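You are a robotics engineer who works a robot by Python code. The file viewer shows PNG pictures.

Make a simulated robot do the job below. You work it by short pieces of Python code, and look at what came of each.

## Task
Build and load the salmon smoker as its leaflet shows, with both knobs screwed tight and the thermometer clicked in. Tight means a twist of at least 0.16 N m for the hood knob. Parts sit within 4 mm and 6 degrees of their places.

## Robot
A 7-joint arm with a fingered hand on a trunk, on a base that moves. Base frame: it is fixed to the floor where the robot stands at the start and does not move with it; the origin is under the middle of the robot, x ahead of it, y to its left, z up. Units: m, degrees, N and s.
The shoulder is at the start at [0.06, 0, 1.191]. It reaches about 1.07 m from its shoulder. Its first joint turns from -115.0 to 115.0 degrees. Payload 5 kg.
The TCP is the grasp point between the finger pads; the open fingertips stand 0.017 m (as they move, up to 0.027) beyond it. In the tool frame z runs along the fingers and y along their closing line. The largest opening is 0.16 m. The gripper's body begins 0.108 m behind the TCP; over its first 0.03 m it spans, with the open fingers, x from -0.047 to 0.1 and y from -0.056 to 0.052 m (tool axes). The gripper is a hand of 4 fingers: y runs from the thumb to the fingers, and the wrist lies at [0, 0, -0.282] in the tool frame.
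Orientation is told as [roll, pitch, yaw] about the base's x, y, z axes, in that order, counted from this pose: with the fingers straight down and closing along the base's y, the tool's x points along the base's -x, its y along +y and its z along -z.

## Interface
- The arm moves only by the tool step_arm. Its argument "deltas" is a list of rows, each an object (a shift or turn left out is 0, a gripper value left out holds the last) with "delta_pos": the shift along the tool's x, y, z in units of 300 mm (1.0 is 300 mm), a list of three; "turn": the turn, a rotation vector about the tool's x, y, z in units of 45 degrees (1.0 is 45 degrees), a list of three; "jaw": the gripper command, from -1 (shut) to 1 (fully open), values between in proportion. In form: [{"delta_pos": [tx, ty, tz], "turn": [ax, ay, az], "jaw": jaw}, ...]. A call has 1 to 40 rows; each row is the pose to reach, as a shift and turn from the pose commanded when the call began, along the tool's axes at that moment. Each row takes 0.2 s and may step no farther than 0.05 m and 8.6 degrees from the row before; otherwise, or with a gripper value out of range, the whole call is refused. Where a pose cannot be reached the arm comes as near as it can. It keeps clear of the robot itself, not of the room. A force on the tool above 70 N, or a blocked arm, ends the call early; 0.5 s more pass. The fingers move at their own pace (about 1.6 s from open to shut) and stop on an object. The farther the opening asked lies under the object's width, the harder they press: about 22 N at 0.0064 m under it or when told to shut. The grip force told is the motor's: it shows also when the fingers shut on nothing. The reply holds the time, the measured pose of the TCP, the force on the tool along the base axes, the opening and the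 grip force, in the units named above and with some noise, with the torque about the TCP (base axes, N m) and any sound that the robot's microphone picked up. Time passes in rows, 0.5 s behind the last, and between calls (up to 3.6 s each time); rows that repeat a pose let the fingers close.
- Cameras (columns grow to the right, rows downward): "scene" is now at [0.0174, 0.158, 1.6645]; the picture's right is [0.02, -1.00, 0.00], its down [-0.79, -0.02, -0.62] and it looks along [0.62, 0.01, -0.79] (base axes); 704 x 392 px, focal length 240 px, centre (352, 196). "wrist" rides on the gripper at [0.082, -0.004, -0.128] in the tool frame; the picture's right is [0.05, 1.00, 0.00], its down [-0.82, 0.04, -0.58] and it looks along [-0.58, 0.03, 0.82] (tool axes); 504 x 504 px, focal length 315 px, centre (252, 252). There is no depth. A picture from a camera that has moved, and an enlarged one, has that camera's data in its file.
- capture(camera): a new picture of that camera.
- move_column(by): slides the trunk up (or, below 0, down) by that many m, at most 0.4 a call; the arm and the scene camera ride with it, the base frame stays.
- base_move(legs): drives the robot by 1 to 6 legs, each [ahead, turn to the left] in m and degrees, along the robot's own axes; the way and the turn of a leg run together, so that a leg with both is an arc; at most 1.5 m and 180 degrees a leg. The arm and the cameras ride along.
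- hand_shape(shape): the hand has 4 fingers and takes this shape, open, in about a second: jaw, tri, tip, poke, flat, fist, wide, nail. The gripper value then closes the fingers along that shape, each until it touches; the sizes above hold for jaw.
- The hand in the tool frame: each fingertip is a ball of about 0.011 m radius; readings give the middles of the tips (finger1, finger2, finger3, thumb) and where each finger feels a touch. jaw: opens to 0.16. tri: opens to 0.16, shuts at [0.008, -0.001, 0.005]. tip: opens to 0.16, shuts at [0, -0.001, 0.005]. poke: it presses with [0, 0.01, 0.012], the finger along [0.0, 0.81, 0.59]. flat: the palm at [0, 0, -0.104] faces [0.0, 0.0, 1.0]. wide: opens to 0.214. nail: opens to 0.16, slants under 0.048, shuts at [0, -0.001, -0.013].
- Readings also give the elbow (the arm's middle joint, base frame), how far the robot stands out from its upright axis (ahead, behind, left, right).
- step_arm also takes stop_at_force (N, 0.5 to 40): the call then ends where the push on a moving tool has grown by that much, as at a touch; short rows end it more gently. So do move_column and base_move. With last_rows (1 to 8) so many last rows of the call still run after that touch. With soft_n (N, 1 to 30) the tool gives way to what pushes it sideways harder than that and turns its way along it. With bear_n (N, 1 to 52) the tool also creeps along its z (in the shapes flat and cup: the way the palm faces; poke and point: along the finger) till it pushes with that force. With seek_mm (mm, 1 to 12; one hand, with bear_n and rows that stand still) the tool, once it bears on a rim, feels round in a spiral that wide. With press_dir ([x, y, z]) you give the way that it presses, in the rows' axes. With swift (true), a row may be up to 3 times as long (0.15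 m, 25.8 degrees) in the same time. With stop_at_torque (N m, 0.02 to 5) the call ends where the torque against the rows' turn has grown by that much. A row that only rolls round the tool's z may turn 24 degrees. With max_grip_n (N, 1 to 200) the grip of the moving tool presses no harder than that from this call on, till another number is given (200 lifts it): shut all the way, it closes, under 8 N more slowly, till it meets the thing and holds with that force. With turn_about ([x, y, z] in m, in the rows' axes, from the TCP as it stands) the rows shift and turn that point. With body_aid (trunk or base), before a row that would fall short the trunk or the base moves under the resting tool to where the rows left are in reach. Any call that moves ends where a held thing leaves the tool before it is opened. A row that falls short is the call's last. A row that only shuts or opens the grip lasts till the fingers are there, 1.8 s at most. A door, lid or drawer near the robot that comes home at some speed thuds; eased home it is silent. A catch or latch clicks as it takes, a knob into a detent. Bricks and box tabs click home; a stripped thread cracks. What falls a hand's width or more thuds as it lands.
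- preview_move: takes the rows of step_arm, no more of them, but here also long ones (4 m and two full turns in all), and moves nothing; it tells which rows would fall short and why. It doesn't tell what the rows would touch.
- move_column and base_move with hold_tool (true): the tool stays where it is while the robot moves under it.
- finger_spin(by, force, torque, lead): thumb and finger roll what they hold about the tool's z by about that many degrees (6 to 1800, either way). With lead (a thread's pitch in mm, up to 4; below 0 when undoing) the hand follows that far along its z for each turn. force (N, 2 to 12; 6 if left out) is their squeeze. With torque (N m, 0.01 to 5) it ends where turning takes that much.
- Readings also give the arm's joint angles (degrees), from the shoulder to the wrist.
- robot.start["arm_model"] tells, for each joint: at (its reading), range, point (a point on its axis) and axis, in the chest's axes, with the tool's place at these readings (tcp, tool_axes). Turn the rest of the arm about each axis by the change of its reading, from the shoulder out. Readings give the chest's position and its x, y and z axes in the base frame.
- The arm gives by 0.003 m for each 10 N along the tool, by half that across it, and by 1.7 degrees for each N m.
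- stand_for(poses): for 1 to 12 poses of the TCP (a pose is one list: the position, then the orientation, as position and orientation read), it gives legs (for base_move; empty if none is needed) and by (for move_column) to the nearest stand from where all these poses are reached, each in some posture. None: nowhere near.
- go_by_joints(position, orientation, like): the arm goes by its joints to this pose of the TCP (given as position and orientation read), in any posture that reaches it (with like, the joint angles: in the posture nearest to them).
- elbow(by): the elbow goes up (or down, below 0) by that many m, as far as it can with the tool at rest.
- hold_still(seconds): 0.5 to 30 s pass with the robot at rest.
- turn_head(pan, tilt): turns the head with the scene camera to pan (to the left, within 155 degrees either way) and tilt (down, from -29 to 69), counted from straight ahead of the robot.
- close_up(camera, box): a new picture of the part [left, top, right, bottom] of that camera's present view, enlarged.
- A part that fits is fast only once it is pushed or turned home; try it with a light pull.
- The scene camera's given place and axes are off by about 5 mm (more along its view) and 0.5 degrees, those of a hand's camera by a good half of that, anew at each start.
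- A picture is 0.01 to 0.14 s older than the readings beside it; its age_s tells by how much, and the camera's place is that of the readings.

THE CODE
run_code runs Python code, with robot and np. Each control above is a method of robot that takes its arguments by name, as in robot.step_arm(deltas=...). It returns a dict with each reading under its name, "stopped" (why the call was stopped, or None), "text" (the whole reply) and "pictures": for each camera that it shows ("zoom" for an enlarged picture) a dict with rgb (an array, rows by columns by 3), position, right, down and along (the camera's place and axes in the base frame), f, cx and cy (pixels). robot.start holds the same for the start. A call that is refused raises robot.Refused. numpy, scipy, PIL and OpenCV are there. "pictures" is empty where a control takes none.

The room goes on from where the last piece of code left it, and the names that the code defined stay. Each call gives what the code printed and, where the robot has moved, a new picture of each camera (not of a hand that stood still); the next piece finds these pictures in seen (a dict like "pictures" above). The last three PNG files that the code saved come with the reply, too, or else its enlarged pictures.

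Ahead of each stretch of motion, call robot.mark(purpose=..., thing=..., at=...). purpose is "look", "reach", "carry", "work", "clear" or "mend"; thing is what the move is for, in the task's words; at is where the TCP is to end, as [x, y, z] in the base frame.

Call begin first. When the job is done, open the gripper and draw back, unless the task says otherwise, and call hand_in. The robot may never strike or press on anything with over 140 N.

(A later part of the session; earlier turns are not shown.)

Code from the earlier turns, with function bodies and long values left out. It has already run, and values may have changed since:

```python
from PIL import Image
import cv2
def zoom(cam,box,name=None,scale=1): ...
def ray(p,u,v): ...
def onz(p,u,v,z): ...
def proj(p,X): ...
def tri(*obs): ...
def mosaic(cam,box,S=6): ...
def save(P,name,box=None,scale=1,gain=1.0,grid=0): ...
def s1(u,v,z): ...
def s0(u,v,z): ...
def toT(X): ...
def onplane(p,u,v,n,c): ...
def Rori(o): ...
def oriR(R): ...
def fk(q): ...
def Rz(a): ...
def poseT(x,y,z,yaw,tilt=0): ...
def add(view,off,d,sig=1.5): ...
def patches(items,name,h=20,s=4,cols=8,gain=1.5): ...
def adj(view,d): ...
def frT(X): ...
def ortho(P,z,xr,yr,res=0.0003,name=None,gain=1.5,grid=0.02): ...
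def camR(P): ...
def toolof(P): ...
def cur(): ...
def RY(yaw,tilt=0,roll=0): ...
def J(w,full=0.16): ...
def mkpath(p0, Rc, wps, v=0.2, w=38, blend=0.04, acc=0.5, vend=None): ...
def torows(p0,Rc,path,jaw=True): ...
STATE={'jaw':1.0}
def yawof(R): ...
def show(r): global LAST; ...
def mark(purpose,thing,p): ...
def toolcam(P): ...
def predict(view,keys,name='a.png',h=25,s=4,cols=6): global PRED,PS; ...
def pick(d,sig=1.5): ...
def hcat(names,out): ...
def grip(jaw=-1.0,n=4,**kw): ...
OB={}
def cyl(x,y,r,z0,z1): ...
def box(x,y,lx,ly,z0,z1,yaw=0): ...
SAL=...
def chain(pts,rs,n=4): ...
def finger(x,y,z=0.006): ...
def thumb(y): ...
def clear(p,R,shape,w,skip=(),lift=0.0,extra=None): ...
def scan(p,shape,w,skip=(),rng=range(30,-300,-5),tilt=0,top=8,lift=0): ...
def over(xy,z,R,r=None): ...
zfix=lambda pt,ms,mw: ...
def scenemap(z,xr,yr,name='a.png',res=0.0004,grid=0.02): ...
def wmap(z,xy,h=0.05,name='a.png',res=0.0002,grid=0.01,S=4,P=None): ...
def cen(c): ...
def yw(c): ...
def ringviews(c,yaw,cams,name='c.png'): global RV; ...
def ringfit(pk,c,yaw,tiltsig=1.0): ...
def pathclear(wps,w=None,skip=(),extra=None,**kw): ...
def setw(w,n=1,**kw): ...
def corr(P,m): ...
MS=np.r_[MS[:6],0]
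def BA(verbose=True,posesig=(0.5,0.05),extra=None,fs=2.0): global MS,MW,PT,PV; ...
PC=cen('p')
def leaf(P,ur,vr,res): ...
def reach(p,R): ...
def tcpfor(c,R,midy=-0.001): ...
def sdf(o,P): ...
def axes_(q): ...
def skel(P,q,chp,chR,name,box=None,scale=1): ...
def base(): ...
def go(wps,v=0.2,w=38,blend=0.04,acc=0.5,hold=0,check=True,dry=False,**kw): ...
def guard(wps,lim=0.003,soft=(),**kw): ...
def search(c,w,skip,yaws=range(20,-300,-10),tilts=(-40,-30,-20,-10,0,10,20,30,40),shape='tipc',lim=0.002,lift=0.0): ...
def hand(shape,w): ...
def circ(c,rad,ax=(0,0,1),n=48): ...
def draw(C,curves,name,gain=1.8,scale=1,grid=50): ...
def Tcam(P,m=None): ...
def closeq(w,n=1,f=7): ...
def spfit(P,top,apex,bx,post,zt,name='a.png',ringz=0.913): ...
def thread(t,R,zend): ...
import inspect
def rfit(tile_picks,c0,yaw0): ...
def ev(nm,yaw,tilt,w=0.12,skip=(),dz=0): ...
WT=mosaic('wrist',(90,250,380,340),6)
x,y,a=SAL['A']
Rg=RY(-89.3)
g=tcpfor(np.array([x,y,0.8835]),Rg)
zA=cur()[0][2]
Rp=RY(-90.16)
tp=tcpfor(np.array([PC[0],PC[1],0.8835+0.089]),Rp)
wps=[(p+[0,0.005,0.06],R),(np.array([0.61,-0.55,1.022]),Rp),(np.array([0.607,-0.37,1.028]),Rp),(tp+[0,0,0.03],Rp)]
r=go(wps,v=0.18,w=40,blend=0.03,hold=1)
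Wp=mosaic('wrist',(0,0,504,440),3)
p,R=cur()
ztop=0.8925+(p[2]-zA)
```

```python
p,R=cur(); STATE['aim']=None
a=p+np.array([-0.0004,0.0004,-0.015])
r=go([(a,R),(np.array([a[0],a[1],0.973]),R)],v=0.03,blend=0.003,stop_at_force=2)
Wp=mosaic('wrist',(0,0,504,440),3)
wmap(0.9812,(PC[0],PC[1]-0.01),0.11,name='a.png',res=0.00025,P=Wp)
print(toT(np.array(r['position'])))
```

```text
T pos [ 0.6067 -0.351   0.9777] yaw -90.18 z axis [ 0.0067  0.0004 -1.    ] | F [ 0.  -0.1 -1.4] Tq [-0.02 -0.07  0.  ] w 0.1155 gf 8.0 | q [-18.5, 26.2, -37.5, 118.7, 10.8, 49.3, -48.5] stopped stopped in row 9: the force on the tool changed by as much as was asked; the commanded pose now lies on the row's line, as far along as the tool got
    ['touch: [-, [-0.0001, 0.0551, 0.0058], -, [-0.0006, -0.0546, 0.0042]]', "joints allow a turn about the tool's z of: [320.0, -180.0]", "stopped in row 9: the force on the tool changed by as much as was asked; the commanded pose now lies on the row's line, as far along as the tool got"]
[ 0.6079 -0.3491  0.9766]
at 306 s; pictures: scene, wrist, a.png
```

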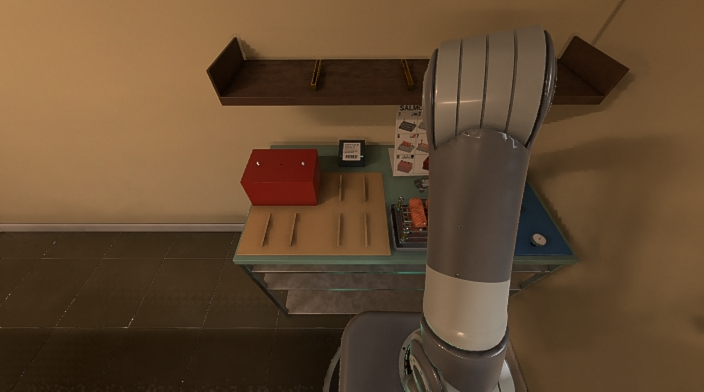

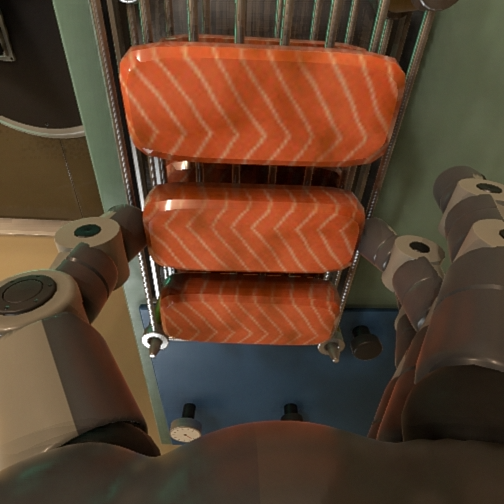

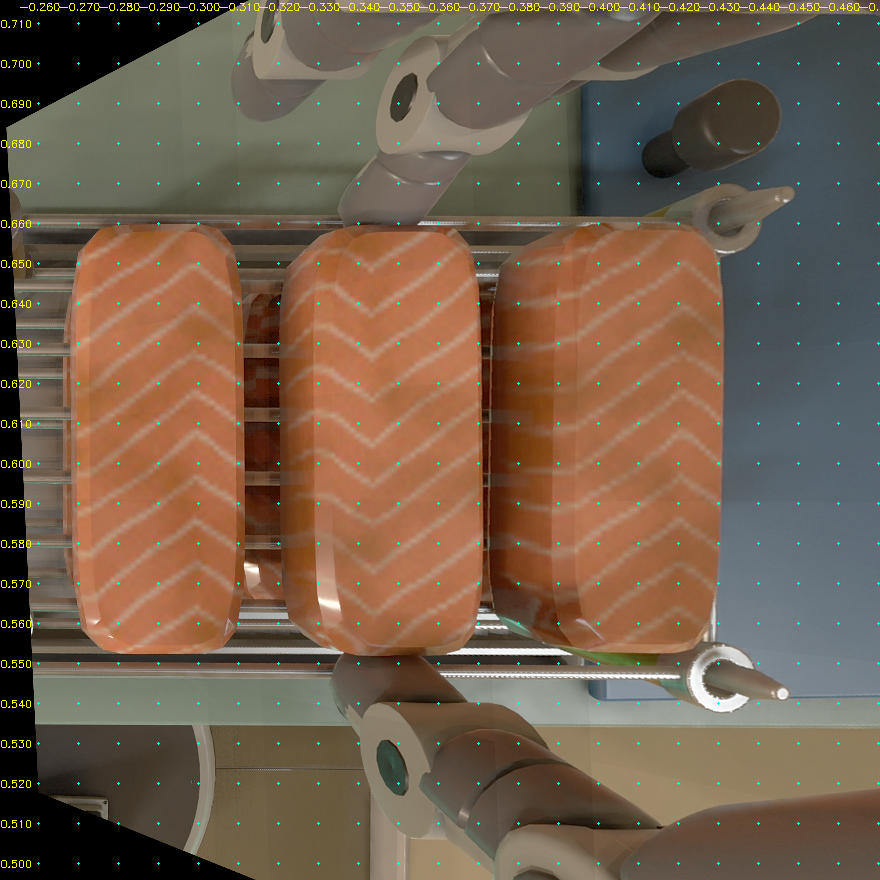

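```python
p,R=cur()
mark('clear','salmon fillet',p+[0,0,0.05])
STATE['aim']=None
r=setw(0.135)
OB['s2M']=box(PC[0],PC[1],0.055,0.022,0.957,0.982)
np.set_printoptions(linewidth=200)
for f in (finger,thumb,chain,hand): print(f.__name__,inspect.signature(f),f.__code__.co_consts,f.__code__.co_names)
H=hand('jaw',0.16)
print(H[np.abs(H[:,0])<1e-6])
print(RY(-90,0,10))
```

```text
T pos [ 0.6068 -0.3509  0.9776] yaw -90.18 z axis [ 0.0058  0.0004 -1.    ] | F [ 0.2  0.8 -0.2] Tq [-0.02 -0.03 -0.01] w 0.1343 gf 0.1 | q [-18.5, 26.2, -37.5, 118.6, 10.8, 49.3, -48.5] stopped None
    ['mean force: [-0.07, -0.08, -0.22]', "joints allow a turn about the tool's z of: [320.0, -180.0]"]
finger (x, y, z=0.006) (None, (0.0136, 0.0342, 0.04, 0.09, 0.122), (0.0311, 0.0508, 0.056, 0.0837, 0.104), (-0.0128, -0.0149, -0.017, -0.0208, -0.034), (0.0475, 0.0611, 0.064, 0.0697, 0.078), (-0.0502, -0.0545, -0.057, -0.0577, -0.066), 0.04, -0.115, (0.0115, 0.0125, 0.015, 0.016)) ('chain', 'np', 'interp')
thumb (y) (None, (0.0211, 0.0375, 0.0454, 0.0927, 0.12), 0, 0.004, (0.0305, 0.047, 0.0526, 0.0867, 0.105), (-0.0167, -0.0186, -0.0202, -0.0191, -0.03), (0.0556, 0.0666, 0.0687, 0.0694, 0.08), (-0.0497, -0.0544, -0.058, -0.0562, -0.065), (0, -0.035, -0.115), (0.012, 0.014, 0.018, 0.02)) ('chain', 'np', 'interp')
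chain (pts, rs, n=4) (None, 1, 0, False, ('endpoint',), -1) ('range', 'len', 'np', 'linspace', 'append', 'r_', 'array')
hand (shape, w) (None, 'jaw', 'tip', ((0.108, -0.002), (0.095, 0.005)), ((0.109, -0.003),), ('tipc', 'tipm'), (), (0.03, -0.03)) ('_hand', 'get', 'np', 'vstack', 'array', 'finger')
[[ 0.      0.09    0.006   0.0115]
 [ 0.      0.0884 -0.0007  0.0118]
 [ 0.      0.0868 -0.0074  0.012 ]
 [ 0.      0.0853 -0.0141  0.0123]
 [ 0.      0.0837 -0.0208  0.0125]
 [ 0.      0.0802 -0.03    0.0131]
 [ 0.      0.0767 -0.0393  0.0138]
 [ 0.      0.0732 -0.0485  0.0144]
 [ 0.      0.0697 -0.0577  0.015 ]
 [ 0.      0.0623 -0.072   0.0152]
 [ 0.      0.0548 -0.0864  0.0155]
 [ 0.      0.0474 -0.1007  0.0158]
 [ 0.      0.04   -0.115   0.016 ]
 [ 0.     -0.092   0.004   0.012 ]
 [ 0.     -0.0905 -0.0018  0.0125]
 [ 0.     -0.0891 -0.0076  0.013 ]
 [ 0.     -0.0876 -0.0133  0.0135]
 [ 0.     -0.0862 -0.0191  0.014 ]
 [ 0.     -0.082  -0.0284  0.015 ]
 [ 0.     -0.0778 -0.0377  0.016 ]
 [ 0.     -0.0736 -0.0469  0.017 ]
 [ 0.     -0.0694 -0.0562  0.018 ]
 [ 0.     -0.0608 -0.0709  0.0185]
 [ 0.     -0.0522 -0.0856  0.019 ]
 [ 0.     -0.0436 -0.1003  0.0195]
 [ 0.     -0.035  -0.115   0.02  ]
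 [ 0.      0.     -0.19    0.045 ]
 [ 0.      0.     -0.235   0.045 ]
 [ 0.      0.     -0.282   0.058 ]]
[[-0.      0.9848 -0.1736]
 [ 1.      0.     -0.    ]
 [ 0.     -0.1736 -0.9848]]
at 307 s; pictures: scene, wrist
```

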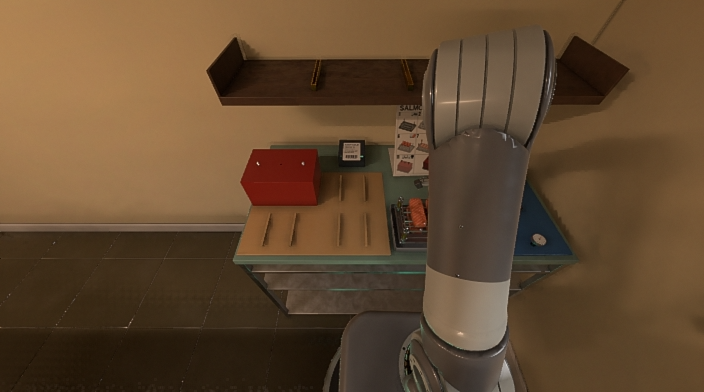

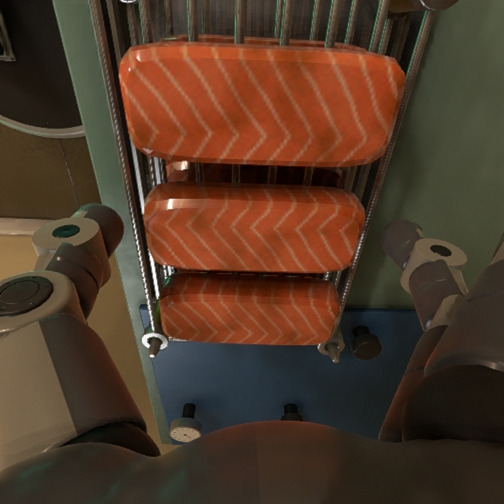

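```python
p,R=cur()
HC=np.array([0.7985,0.2041,1.0125])
OB['hood']=box(HC[0],HC[1],0.09,0.13,0.867,1.0125,-0.3)
OB['stud1']=cyl(HC[0],HC[1]+0.08,0.004,1.01,1.027); OB['stud2']=cyl(HC[0],HC[1]-0.08,0.004,1.01,1.027)
Rh=RY(-90.3,0,-10); print(Rh)
hv=np.array([0.775,0.204,1.062])
wps=[(p+[0,0,0.055],R,J(0.135)),(np.array([0.66,-0.1,1.075]),RY(-90.3,0,-5),J(0.155)),(np.array([0.74,0.15,1.075]),Rh,1.0),(hv,Rh,1.0)]
print(pathclear(wps,skip=['plate','rack1']),reach(hv,Rh))
mark('reach','hood',np.array([0.7985,0.204,0.997]))
r=go(wps,v=0.25,w=40,blend=0.04)
r=robot.hand_shape(shape='wide'); STATE['shape']='jaw'; STATE['jaw']=1.0; STATE['full']=0.214
print(r['fingertips'],r['grip_width'],r['elbow'],r['joint angles'] if 'joint angles' in r else r.keys())
Wp=mosaic('wrist',(0,0,504,504),3)
Sx=mosaic('scene',(170,30,370,230),5)
Image.fromarray(np.clip(Sx['rgb']*1.5,0,255).astype(np.uint8)).save('d.png')
wmap(1.0125,(0.7985,0.2),0.15,name='a.png',res=0.0003,P=Wp)
```

```text
[[ 0.0052  0.9848  0.1736]
 [ 1.     -0.0052 -0.0009]
 [ 0.      0.1736 -0.9848]]
[(0.028, 'shelf', array([0.775, 0.204, 1.062])), (0.0361, 'rack2', array([ 0.607, -0.351,  0.985])), (0.0397, 's2M', array([ 0.607, -0.351,  0.995]))] 0.727249517546598
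T pos [0.7742 0.2056 1.0592] yaw -90.37 z axis [ 0.1655 -0.0033 -0.9862] | F [-0.3 -0.3  0.1] Tq [-0.01 -0.01  0.01] w 0.1584 gf 0.1 | q [-52.9, 53.8, -30.3, 54.9, -2.8, 80.8, 4.8] stopped None
    ["joints allow a turn about the tool's z of: [200.0, -190.0]"]
[[0.0309, 0.1156, -0.0076], [-0.0001, 0.1182, -0.0112], [-0.0296, 0.1157, -0.0079], [0.0003, -0.1194, -0.0148]] 0.1952 [0.3244, 0.211, 1.3929] [-52.9, 53.7, -30.3, 55.0, -2.8, 80.6, 4.8]
at 326 s; pictures: scene, wrist, d.png, a.png
```

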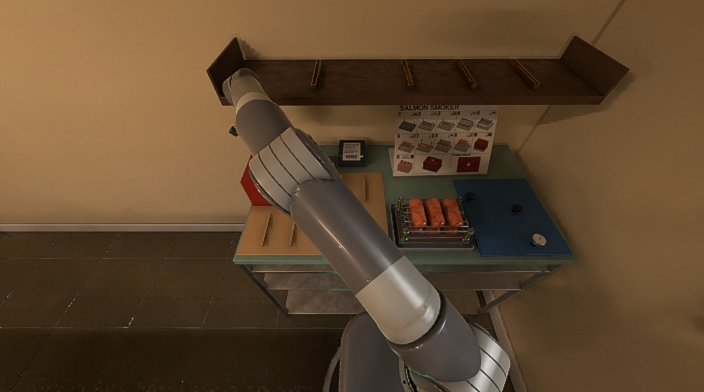

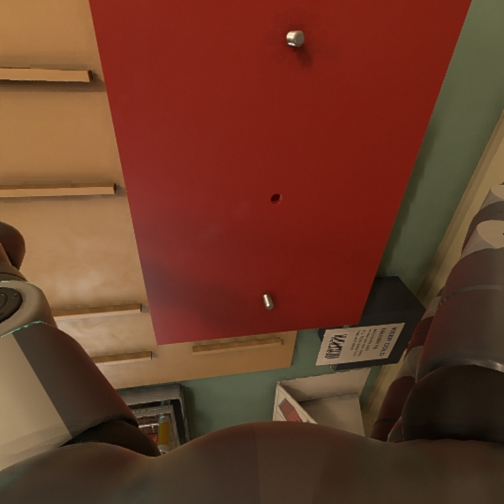

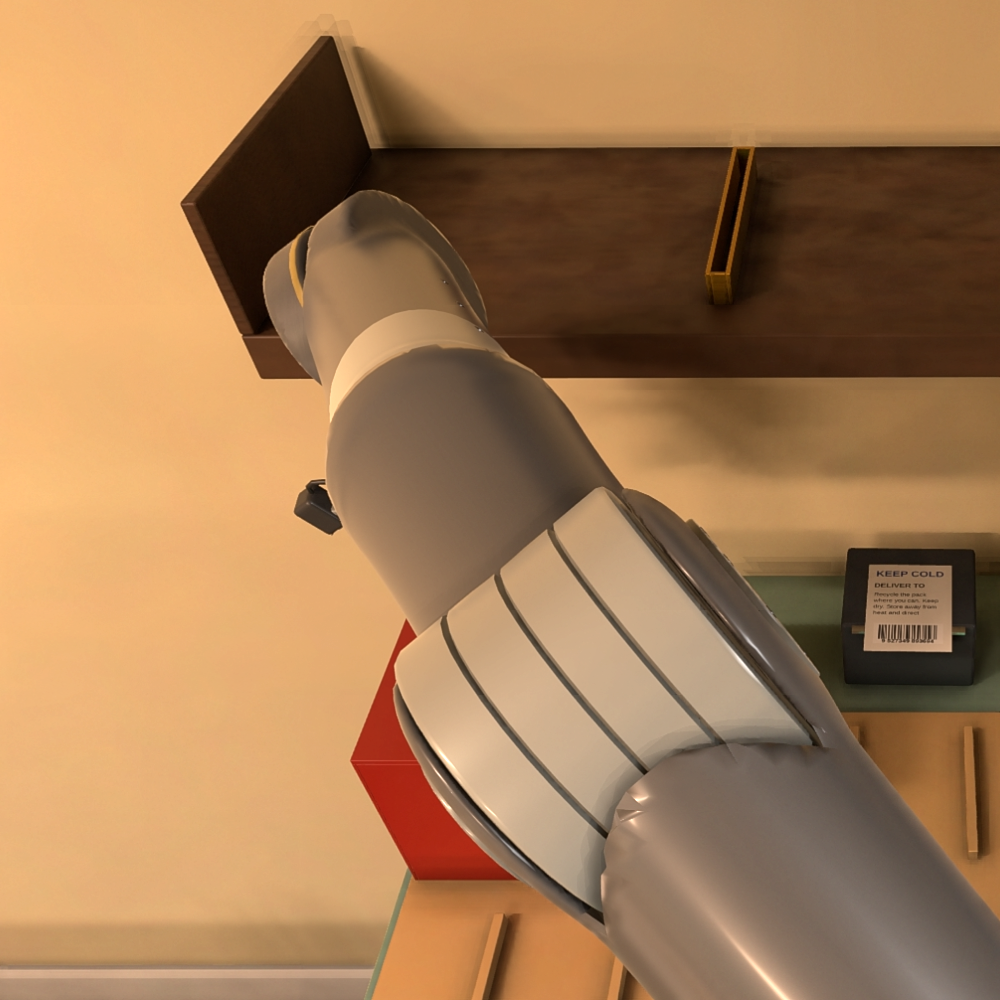

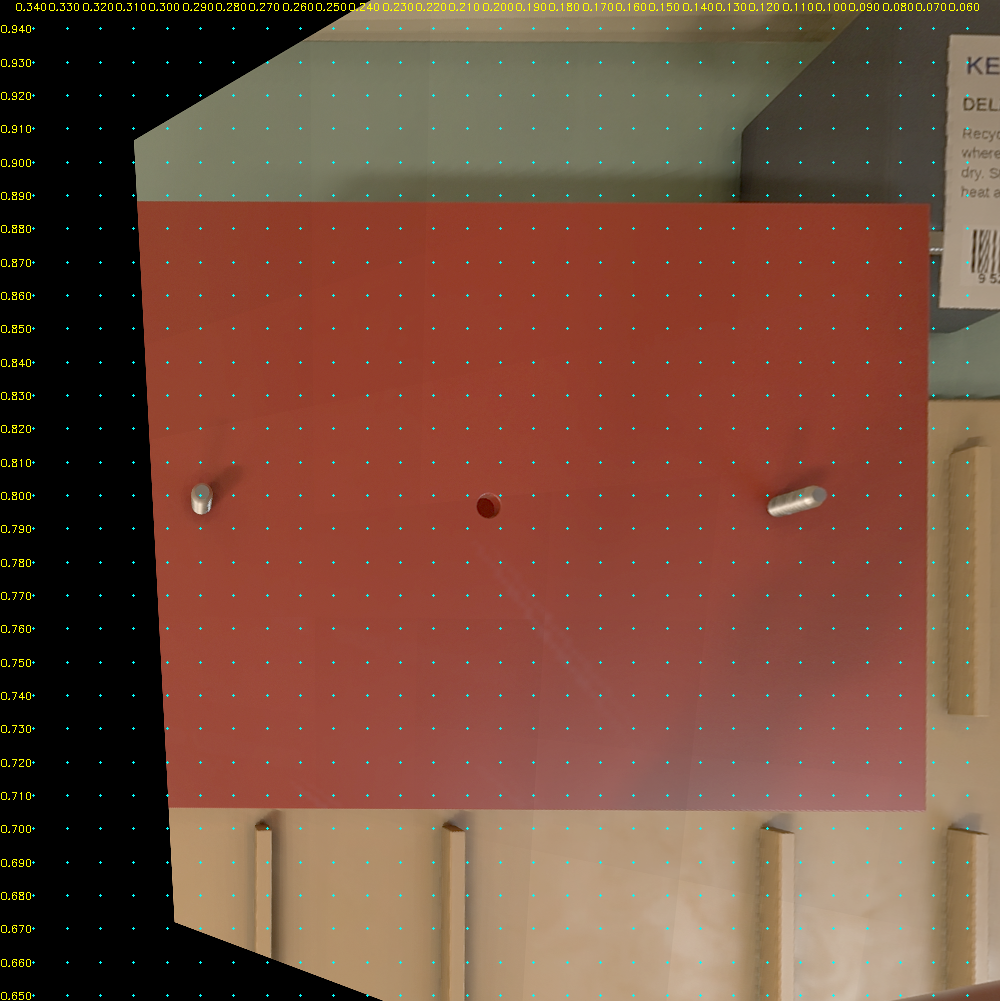

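```python
p,R=cur()
wc=p+R@np.array([0,0,-0.282]); print(wc)
Sz=mosaic('scene',(200,50,290,130),6)
Cs=corr(Sz,MS)
im=np.clip(Sz['rgb']*1.6,0,255).astype(np.uint8).copy()
im=cv2.resize(im,None,fx=2,fy=2,interpolation=cv2.INTER_CUBIC)
camp=toT(np.array(Cs['position'])); print('cam',camp)
d=wc-camp; D=np.linalg.norm(d); d/=D
e1=np.cross(d,[0,0,1]); e1/=np.linalg.norm(e1); e2=np.cross(d,e1)
def pj(X): 
    u=np.array(proj(Cs,frT(np.array(X))))[:2]; return tuple(int(round(v)) for v in (u+0.5)*2-0.5)
for rr_,col in ((0.05,(0,255,0)),(0.058,(255,255,0)),(0.068,(255,0,0))):
    for t in np.linspace(0,2*np.pi,60): cv2.circle(im,pj(wc+rr_*(np.cos(t)*e1+np.sin(t)*e2)),1,col,-1)
cv2.drawMarker(im,pj(wc),(0,255,255),cv2.MARKER_CROSS,20,1)
for yy in np.linspace(0.0,0.36,19):
    for zz in (1.232,1.263): cv2.circle(im,pj([0.83,yy,zz]),2,(0,255,255),-1)
Image.fromarray(im).save('d.png')
AMd=robot.start['arm_model']; print(AMd)
```

```text
[0.7272 0.2055 1.3371]
cam [ 0.1327 -0.0669  1.6513]
{'at': [52.92, 12.5, 13.66, 100.49, -25.83, 79.68, -151.0], 'range': [[-112.0, 112.0], [-18.0, 155.0], [-147.0, 147.0], [2.0, 147.0], [-164.0, 164.0], [-164.0, 164.0], [-172.0, 172.0]], 'point': [[0.06, 0.0, -0.0999], [0.06, 0.0, 0.0001], [0.0751, -0.02, 0.1134], [0.1405, -0.091, 0.3695], [0.2421, -0.1742, 0.3576], [0.4356, -0.3273, 0.2548], [0.4356, -0.3273, 0.1848]], 'axis': [[0.0, 0.0, -1.0], [0.7978, 0.6029, 0.0], [0.1304, -0.1726, 0.9763], [0.6362, 0.7698, 0.0511], [0.7239, -0.5728, -0.3845], [0.7574, 0.4198, -0.5002], [0.0, 0.0, -1.0]], 'slides': [False, False, False, False, False, False, False], 'tcp': [0.4356, -0.3273, -0.027], 'tool_axes': [[-1.0, 0.0001, 0.0], [0.0001, 1.0, 0.0], [0.0, 0.0, -1.0]]}
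at 329 s; pictures: d.png
```

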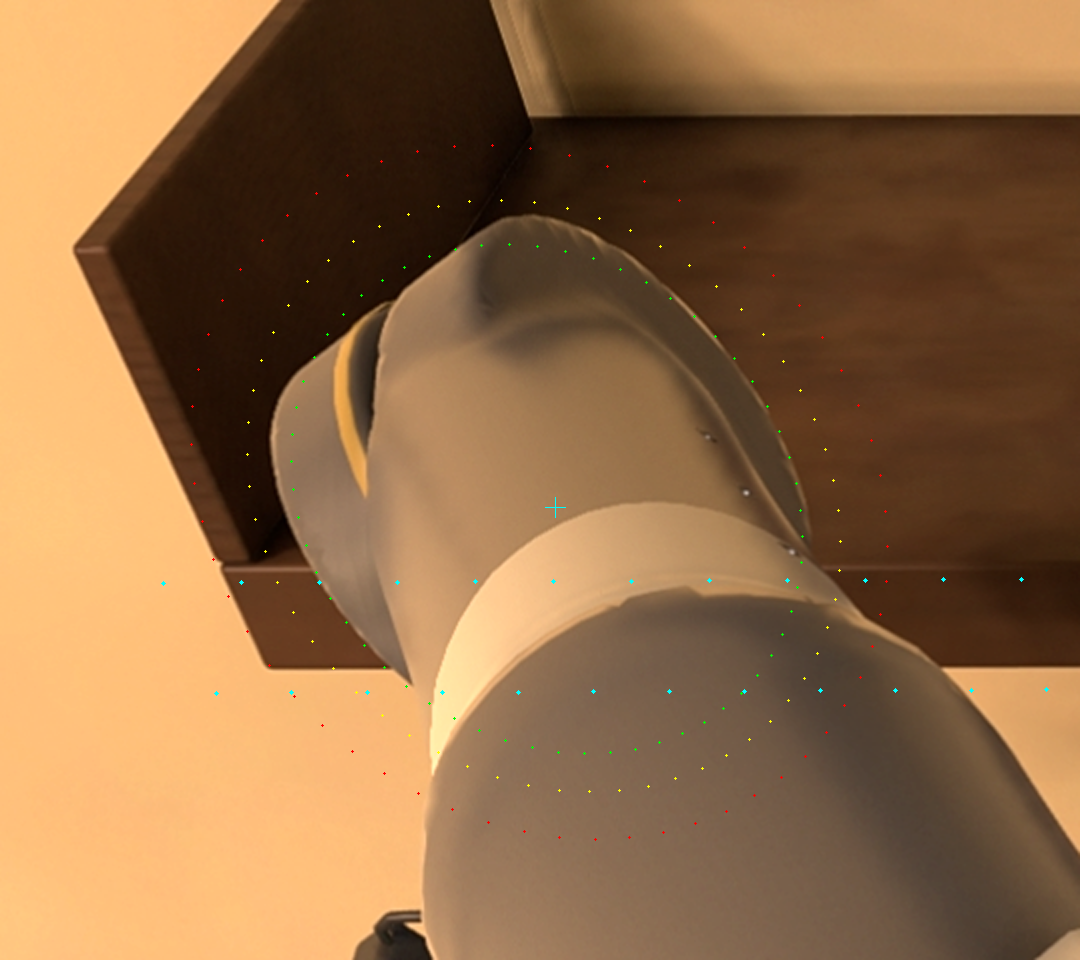

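```python
Sh=mosaic('scene',(232,160,282,215),6); Cs=corr(Sh,MS)
Image.fromarray(np.clip(Sh['rgb']*1.6,0,255).astype(np.uint8)).resize((900,990),Image.BICUBIC).save('d.png')
WH=Wp
```

```text
at 331 s; pictures: d.png
```

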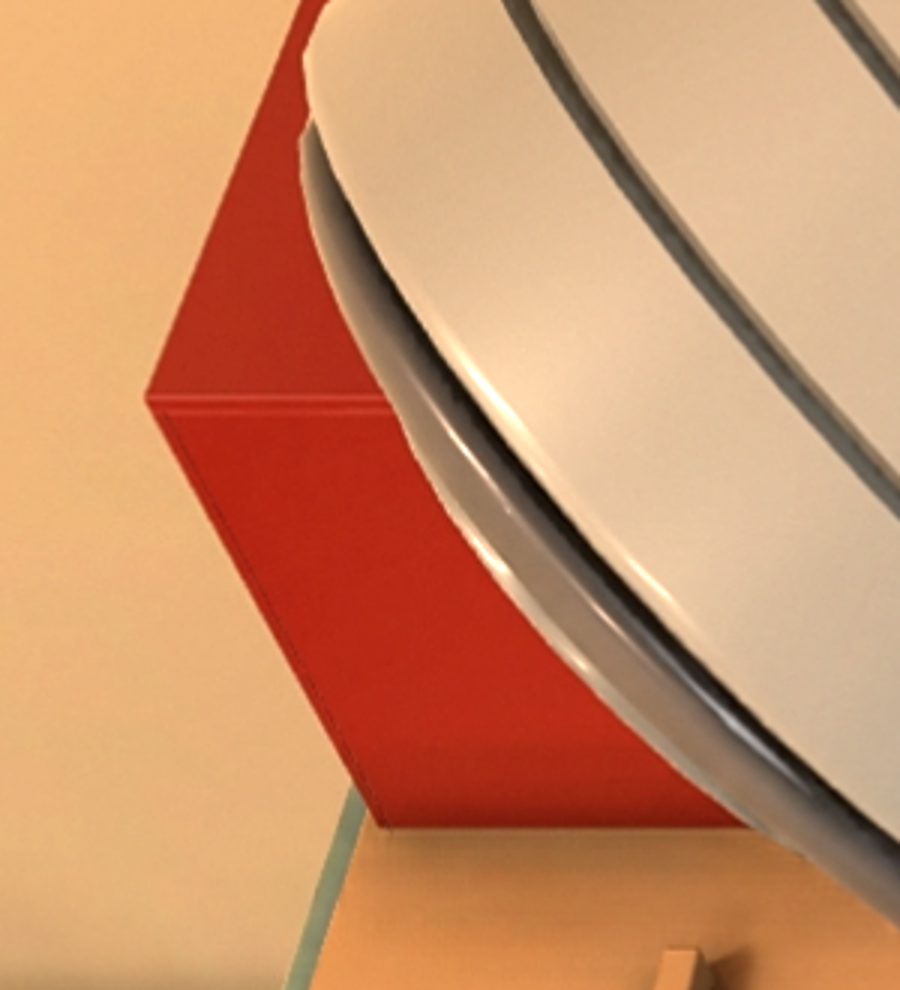

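```python
ut=(np.array([146,398])+0.5)/3-0.5; ub=(np.array([381,828])+0.5)/3-0.5
print('bottom',toT(onz(Cs,*ub,0.867)))
for z in (1.010,1.0125,1.015,1.0175): print(z,toT(onz(Cs,*ut,z)))
p,R=cur(); print(p,R[:,2])
```

```text
bottom [0.7113 0.3364 0.867 ]
1.01 [0.7125 0.3371 1.01  ]
1.0125 [0.7102 0.3356 1.0125]
1.015 [0.708 0.334 1.015]
1.0175 [0.7057 0.3324 1.0175]
[0.7745 0.2053 1.0591] [ 0.1675 -0.001  -0.9859]
at 333 s; pictures: none, as the robot has not moved
```

```python
HY=0.2035
def farpose(xb,zb,lean,tip=(0.118,-0.011)):
    R=RY(-90.25,0,-lean); t=np.array([xb,HY,zb])-R@np.array([0,tip[0],tip[1]]); t[1]=HY
    w=t+R@np.array([0,0,-0.282])
    print(lean,t.round(4),'wrist',w.round(4),'shelf gap',round(np.hypot(0.83-w[0],max(0,w[2]-1.263))-0.055,4),'reach',round(reach(t,R),3))
    return t,R
w1=farpose(0.9025,1.036,7); w2=farpose(0.9025,1.0088,4.3)
mark('reach','hood',w2[0])
r=go([w1+(1.0,),w2+(1.0,)],v=0.06,w=12,blend=0.01,stop_at_force=4)
print(r['fingertips'],r['grip_width'],toT(np.array(r['position'])))
Wp=mosaic('wrist',(0,0,504,504),2)
wmap(1.0125,(0.7985,0.2),0.15,name='a.png',res=0.0003,P=Wp)
```

```text
7 [0.7867 0.2035 1.0107] wrist [0.7524 0.2036 1.2906] shelf gap 0.0274 reach 0.739
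4.3 [0.7857 0.2035 0.989 ] wrist [0.7645 0.2036 1.2702] shelf gap 0.0109 reach 0.747
T pos [0.786  0.2051 0.989 ] yaw -90.38 z axis [ 0.0745  0.0011 -0.9972] | F [-0.5 -0.4  0.5] Tq [ 0.02 -0.03  0.01] w 0.2127 gf 0.0 | q [-47.7, 62.7, -27.0, 46.7, -1.6, 84.3, 2.5] stopped None
    ["joints allow a turn about the tool's z of: [190.0, -190.0]"]
[[0.0301, 0.1203, -0.0118], [-0.0001, 0.1182, -0.0112], [-0.0299, 0.1158, -0.0108], [0.0003, -0.1191, -0.0153]] 0.2127 [0.7869 0.2039 0.9877]
at 339 s; pictures: scene, wrist, a.png
```

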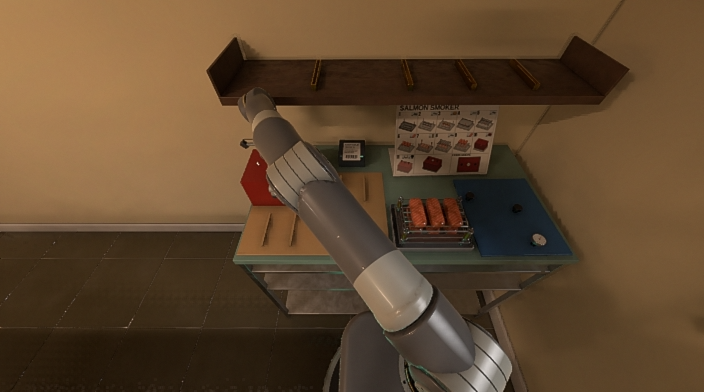

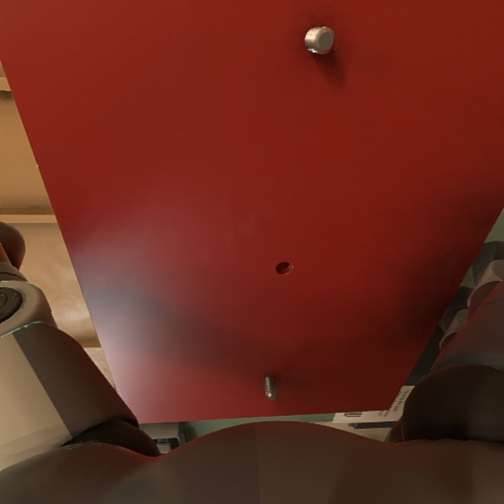

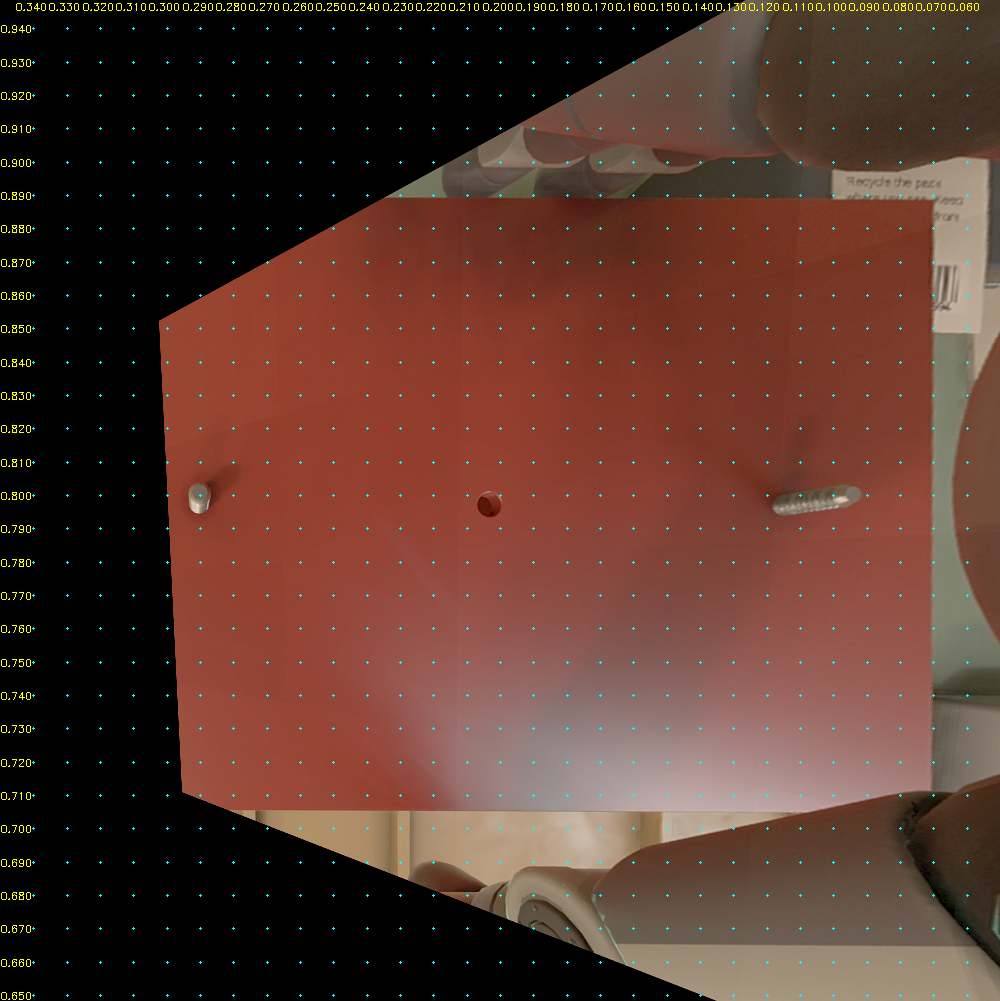

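```python
STATE['aim']=None
JW=lambda w: J(w,0.214)
wa=farpose(0.882,1.0095,2.6,(0.112,-0.007)); wb=farpose(0.865,1.0098,0.8,(0.106,-0.0035))
mark('work','hood',wb[0])
r=go([wa+(JW(0.202),),wb+(JW(0.19),)],v=0.03,w=8,blend=0.005,hold=2,stop_at_force=12)
print(r['fingertips'],r['grip_width'],toT(np.array(r['position'])))
Wp=mosaic('wrist',(0,0,504,504),2)
wmap(1.0135,(0.765,0.2),0.15,name='a.png',res=0.0003,P=Wp)
```

```text
2.6 [0.7704 0.2035 0.9974] wrist [0.7576 0.2036 1.2791] shelf gap 0.0191 reach 0.742
0.8 [0.7591 0.2035 1.0048] wrist [0.7551 0.2035 1.2868] shelf gap 0.0236 reach 0.741
T pos [0.7594 0.2024 1.0058] yaw -89.98 z axis [ 0.0204 -0.0061 -0.9998] | F [ 2.4 -0.4  0.7] Tq [-0.03 -0.07 -0.01] w 0.2104 gf 4.7 | q [-48.7, 59.8, -26.5, 49.7, -3.0, 87.9, 0.8] stopped None
    ['mean force: [2.35, 2.0, 1.39]', 'touch: [[0.0299, 0.1064, -0.0064], [0.0003, 0.1063, -0.0046], [-0.0299, 0.1066, -0.0051], -]', "joints allow a turn about the tool's z of: [200.0, -190.0]"]
[[0.0298, 0.1151, -0.0094], [0.0001, 0.1145, -0.0088], [-0.0292, 0.115, -0.009], [0.0008, -0.1118, -0.0109]] 0.2104 [0.7604 0.2024 1.0049]
at 344 s; pictures: scene, wrist, a.png
```

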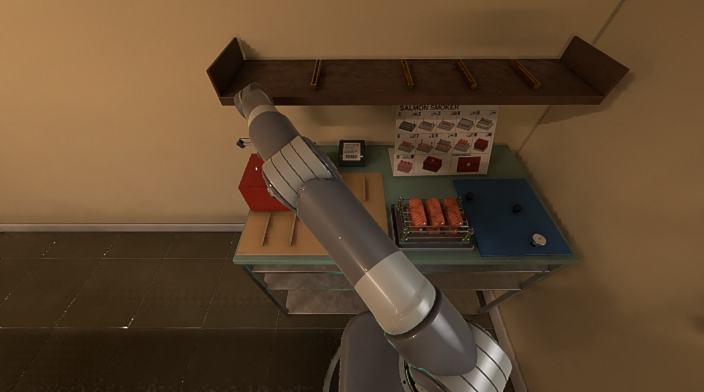

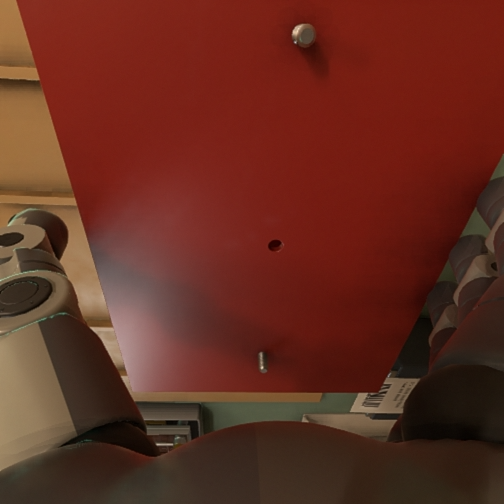

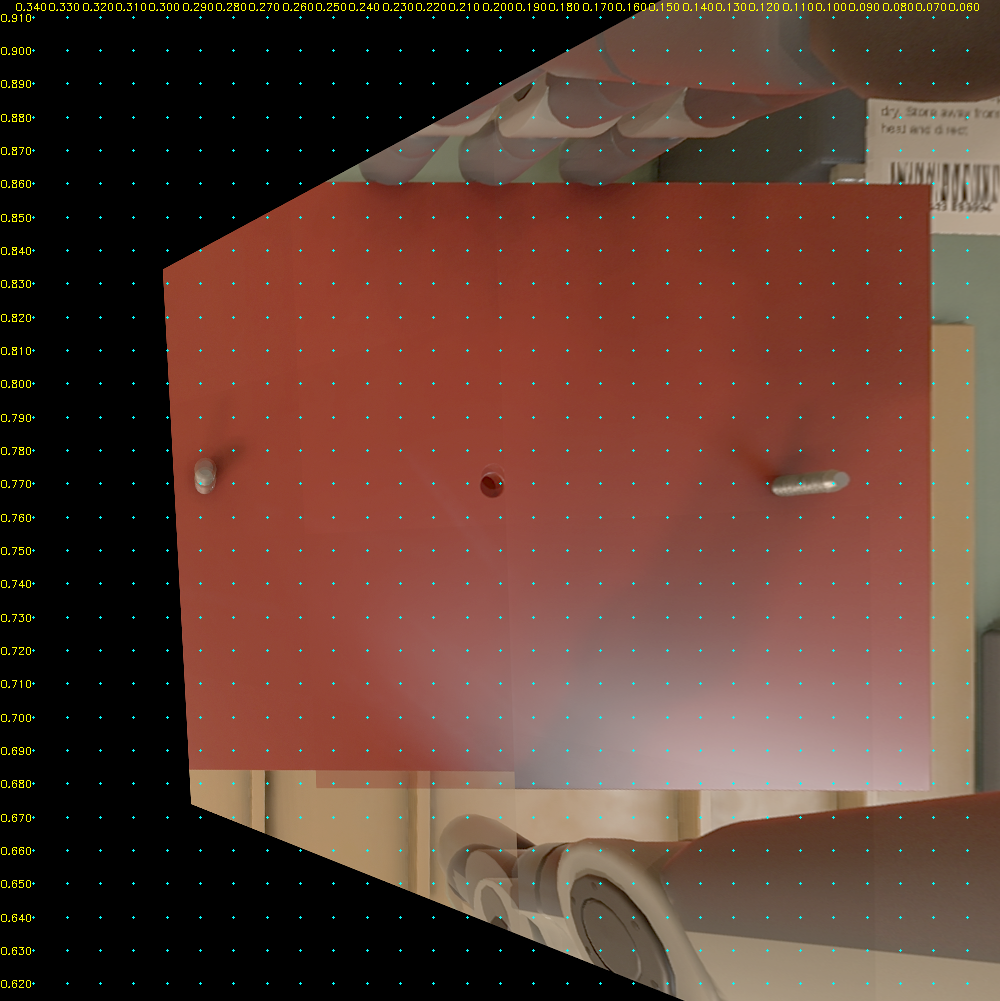

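```python
r=robot.capture(camera='wrist'); print(r['text'])
Wp=mosaic('wrist',(0,0,504,504),2)
wmap(1.0135,(0.765,0.2),0.15,name='a.png',res=0.0003,P=Wp)
```

```text
taken
at 344 s; pictures: a.png
```

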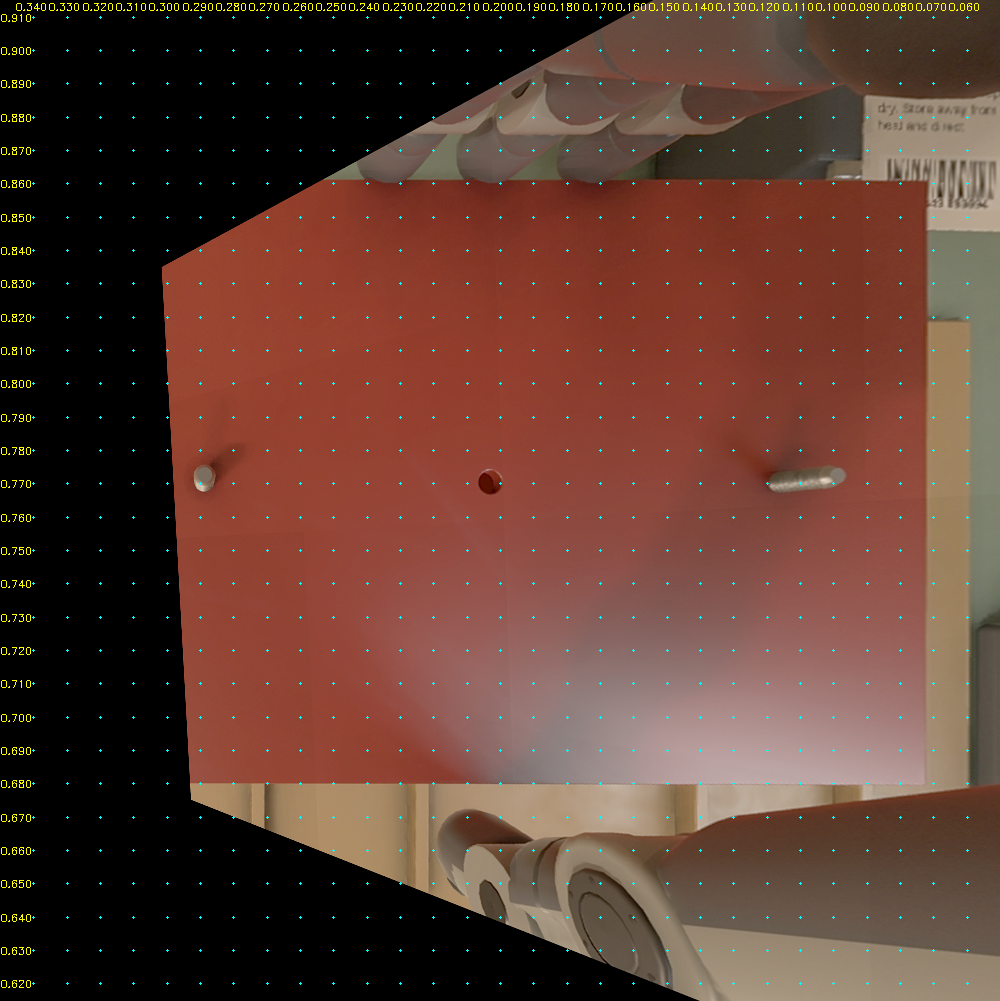

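```python
p,R=cur(); STATE['aim']=None
gp=p+np.array([0.0075,0.0006,0.0005])
mark('reach','hood',gp)
r=go([(gp,R)],v=0.03)
r=grip(JW(0.165),n=4,max_grip_n=200)
print(r['fingertips'],r['grip_width'],toT(np.array(r['position'])))
```

```text
T pos [0.7672 0.2036 1.0053] yaw -89.88 z axis [ 0.0166 -0.0065 -0.9998] | F [-0.7 -0.5 -0.5] Tq [0. 0. 0.] w 0.1944 gf 0.1 | q [-47.6, 61.3, -26.3, 46.6, -3.6, 89.9, 0.1] stopped None
    ["joints allow a turn about the tool's z of: [190.0, -190.0]"]
T pos [0.7686 0.2035 1.0051] yaw -89.94 z axis [ 0.0186 -0.0048 -0.9998] | F [3.7 1.4 3.6] Tq [-0.01 -0.02 -0.01] w 0.1854 gf 21.9 | q [-47.6, 61.3, -26.4, 46.4, -3.6, 89.9, 0.1] stopped None
    ['mean force: [1.21, 0.9, 2.27]', 'touch: [[0.0299, 0.0897, -0.0046], [0.0001, 0.0906, -0.0053], [-0.0301, 0.0902, -0.0035], [-0.0002, -0.0898, -0.0079]]', "joints allow a turn about the tool's z of: [190.0, -190.0]"]
[[0.0297, 0.1002, -0.0003], [0.0002, 0.099, 0.0008], [-0.0305, 0.0997, 0.0014], [0.0003, -0.1007, -0.0028]]
[[0.0297, 0.1002, -0.0003], [0.0002, 0.099, 0.0008], [-0.0305, 0.0997, 0.0014], [0.0003, -0.1007, -0.0028]] 0.1854 [0.7676 0.2036 1.0049]
at 346 s; pictures: scene, wrist
```

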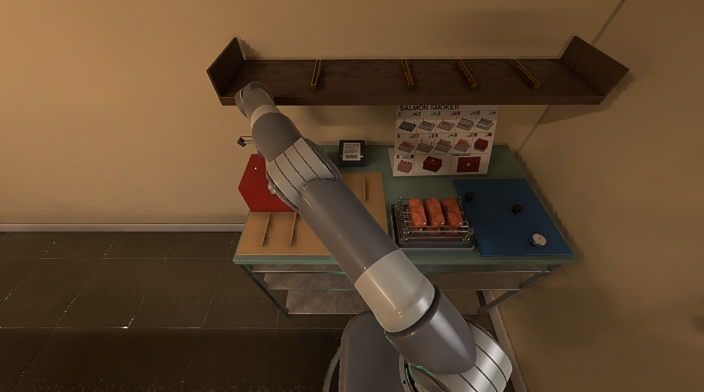

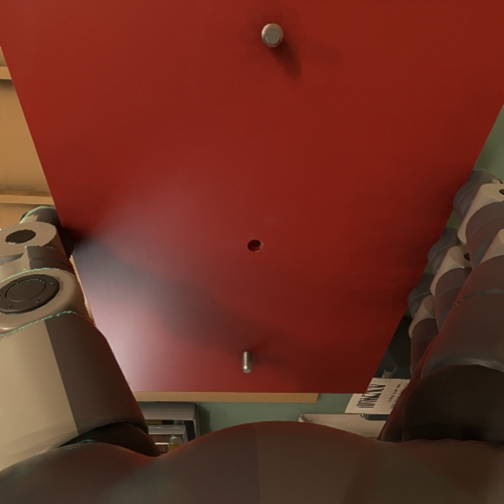

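```python
def hoodpx():
    z=robot.close_up(camera='wrist',box=[205,215,305,395])['pictures']['zoom']; return z
Z0=mosaic('wrist',(215,225,295,385),5)
p,R=cur(); STATE['aim']=None
mark('carry','hood',np.array([PC[0],PC[1],1.004]))
r=go([(p+np.array([-0.003,0,0.022]),R)],v=0.04,acc=0.2,hold=2)
print(r['fingertips'],r['grip_width'],toT(np.array(r['position'])))
Z1=mosaic('wrist',(215,225,295,385),5)
Image.fromarray(np.clip(np.hstack([Z0['rgb'],Z1['rgb']])*1.5,0,255).astype(np.uint8)).save('d.png')
```

```text
T pos [0.7648 0.2017 1.0287] yaw -90.02 z axis [ 0.004  -0.0026 -1.    ] | F [ 0.5 -0.6  1. ] Tq [-0.01 -0.01  0.  ] w 0.1632 gf 0.0 | q [-47.3, 60.0, -26.3, 45.3, -5.0, 93.6, -1.2] stopped stopped in row 6: the held thing left the tool; the commanded pose is now the measured one
    ['mean force: [-0.22, 0.14, 4.84]', "joints allow a turn about the tool's z of: [190.0, -180.0]", 'stopped in row 6: the held thing left the tool; the commanded pose is now the measured one']
[[0.03, 0.0918, 0.0049], [-0.0006, 0.0927, 0.0051], [-0.0296, 0.0932, 0.0048], [-0.0002, -0.0984, 0.0009]] 0.1632 [0.7645 0.2018 1.0285]
at 348 s; pictures: scene, wrist, d.png
```

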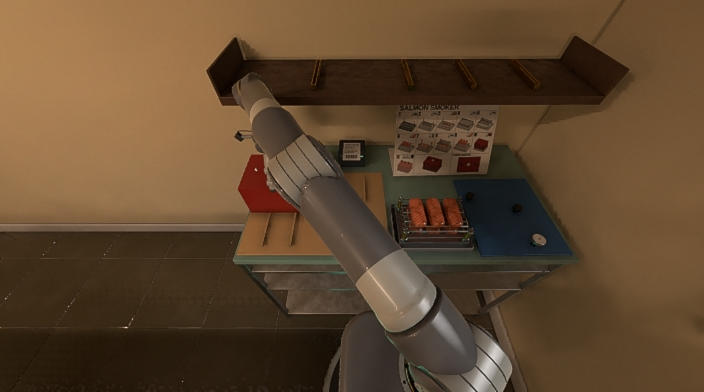

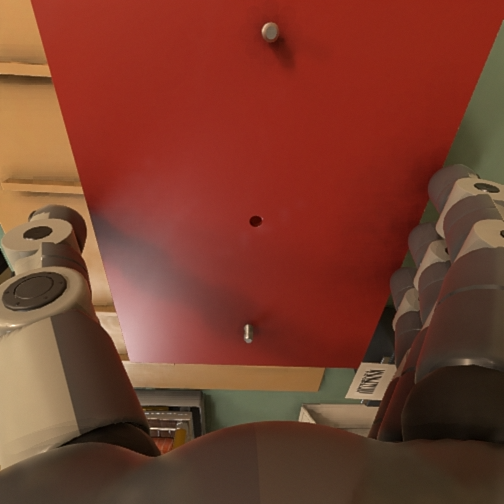

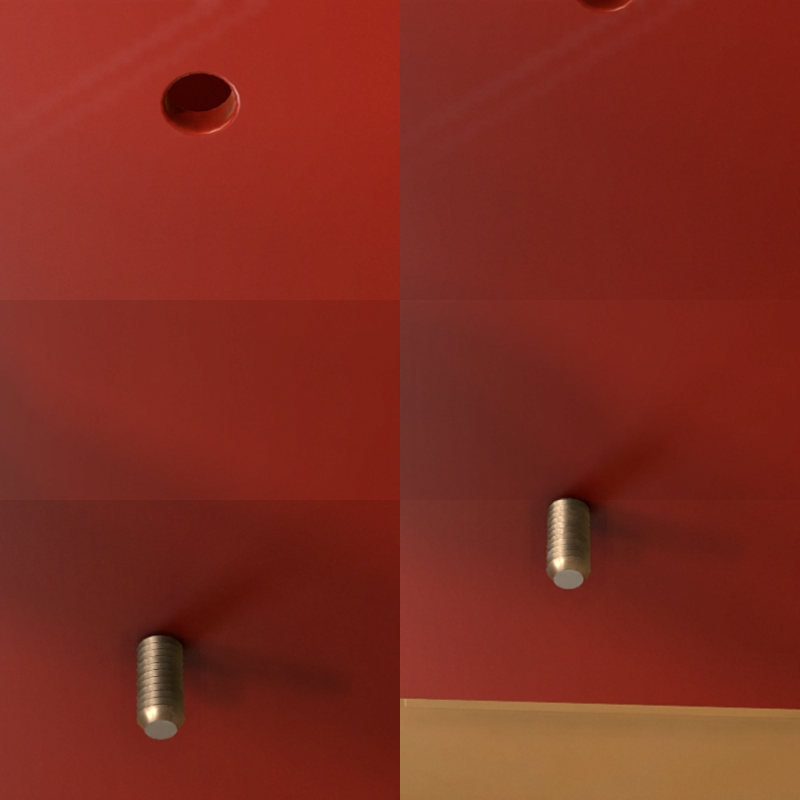

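```python
Wp=mosaic('wrist',(0,0,504,504),3)
wmap(1.0135,(0.765,0.2),0.15,name='a.png',res=0.0003,P=Wp)
print(cur()); print(r['text'])
Image.fromarray(np.clip(Wp['rgb'][450:1350]*1.6,0,255).astype(np.uint8)).save('d.png')
```

```text
(array([0.7648, 0.2017, 1.0287]), array([[ 0.0004,  1.    ,  0.004 ],
       [ 1.    , -0.0004, -0.0026],
       [-0.0026,  0.004 , -1.    ]]))
clock: 348.3
position: [0.5607, 0.5575, 1.0285]
orientation: [0.1, 0.0, -59.9]
contact_force: [0.7, -0.3, 1.0]
mean force: [-0.22, 0.14, 4.84]
ft_torque: [0.0, -0.01, 0.0]
grip_width: 0.1632
gripper_force: 0.0
shape: wide
fingertips: [[0.03, 0.0918, 0.0049], [-0.0006, 0.0927, 0.0051], [-0.0296, 0.0932, 0.0048], [-0.0002, -0.0984, 0.0009]]
joint angles: [-47.3, 60.0, -26.3, 45.3, -5.0, 93.6, -1.2]
elbow: [0.3602, 0.2184, 1.3528]
joints allow a turn about the tool's z of: [190.0, -180.0]
trunk travel left (down, up): [-0.8, 0.19]
robot x, y, heading: [0.2007, -0.1433, 28.4]
stands out: [0.756, 0.302, 0.555, 0.345]
chest position: [0.2019, -0.1463, 1.1921]
chest axes: [[0.8795, 0.4759, -0.0001], [-0.4759, 0.8795, -0.0002], [0.0, 0.0002, 1.0]]
head pan, tilt: [1.1, 52.0]
stopped in row 6: the held thing left the tool; the commanded pose is now the measured one
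at 348 s; pictures: a.png, d.png
```

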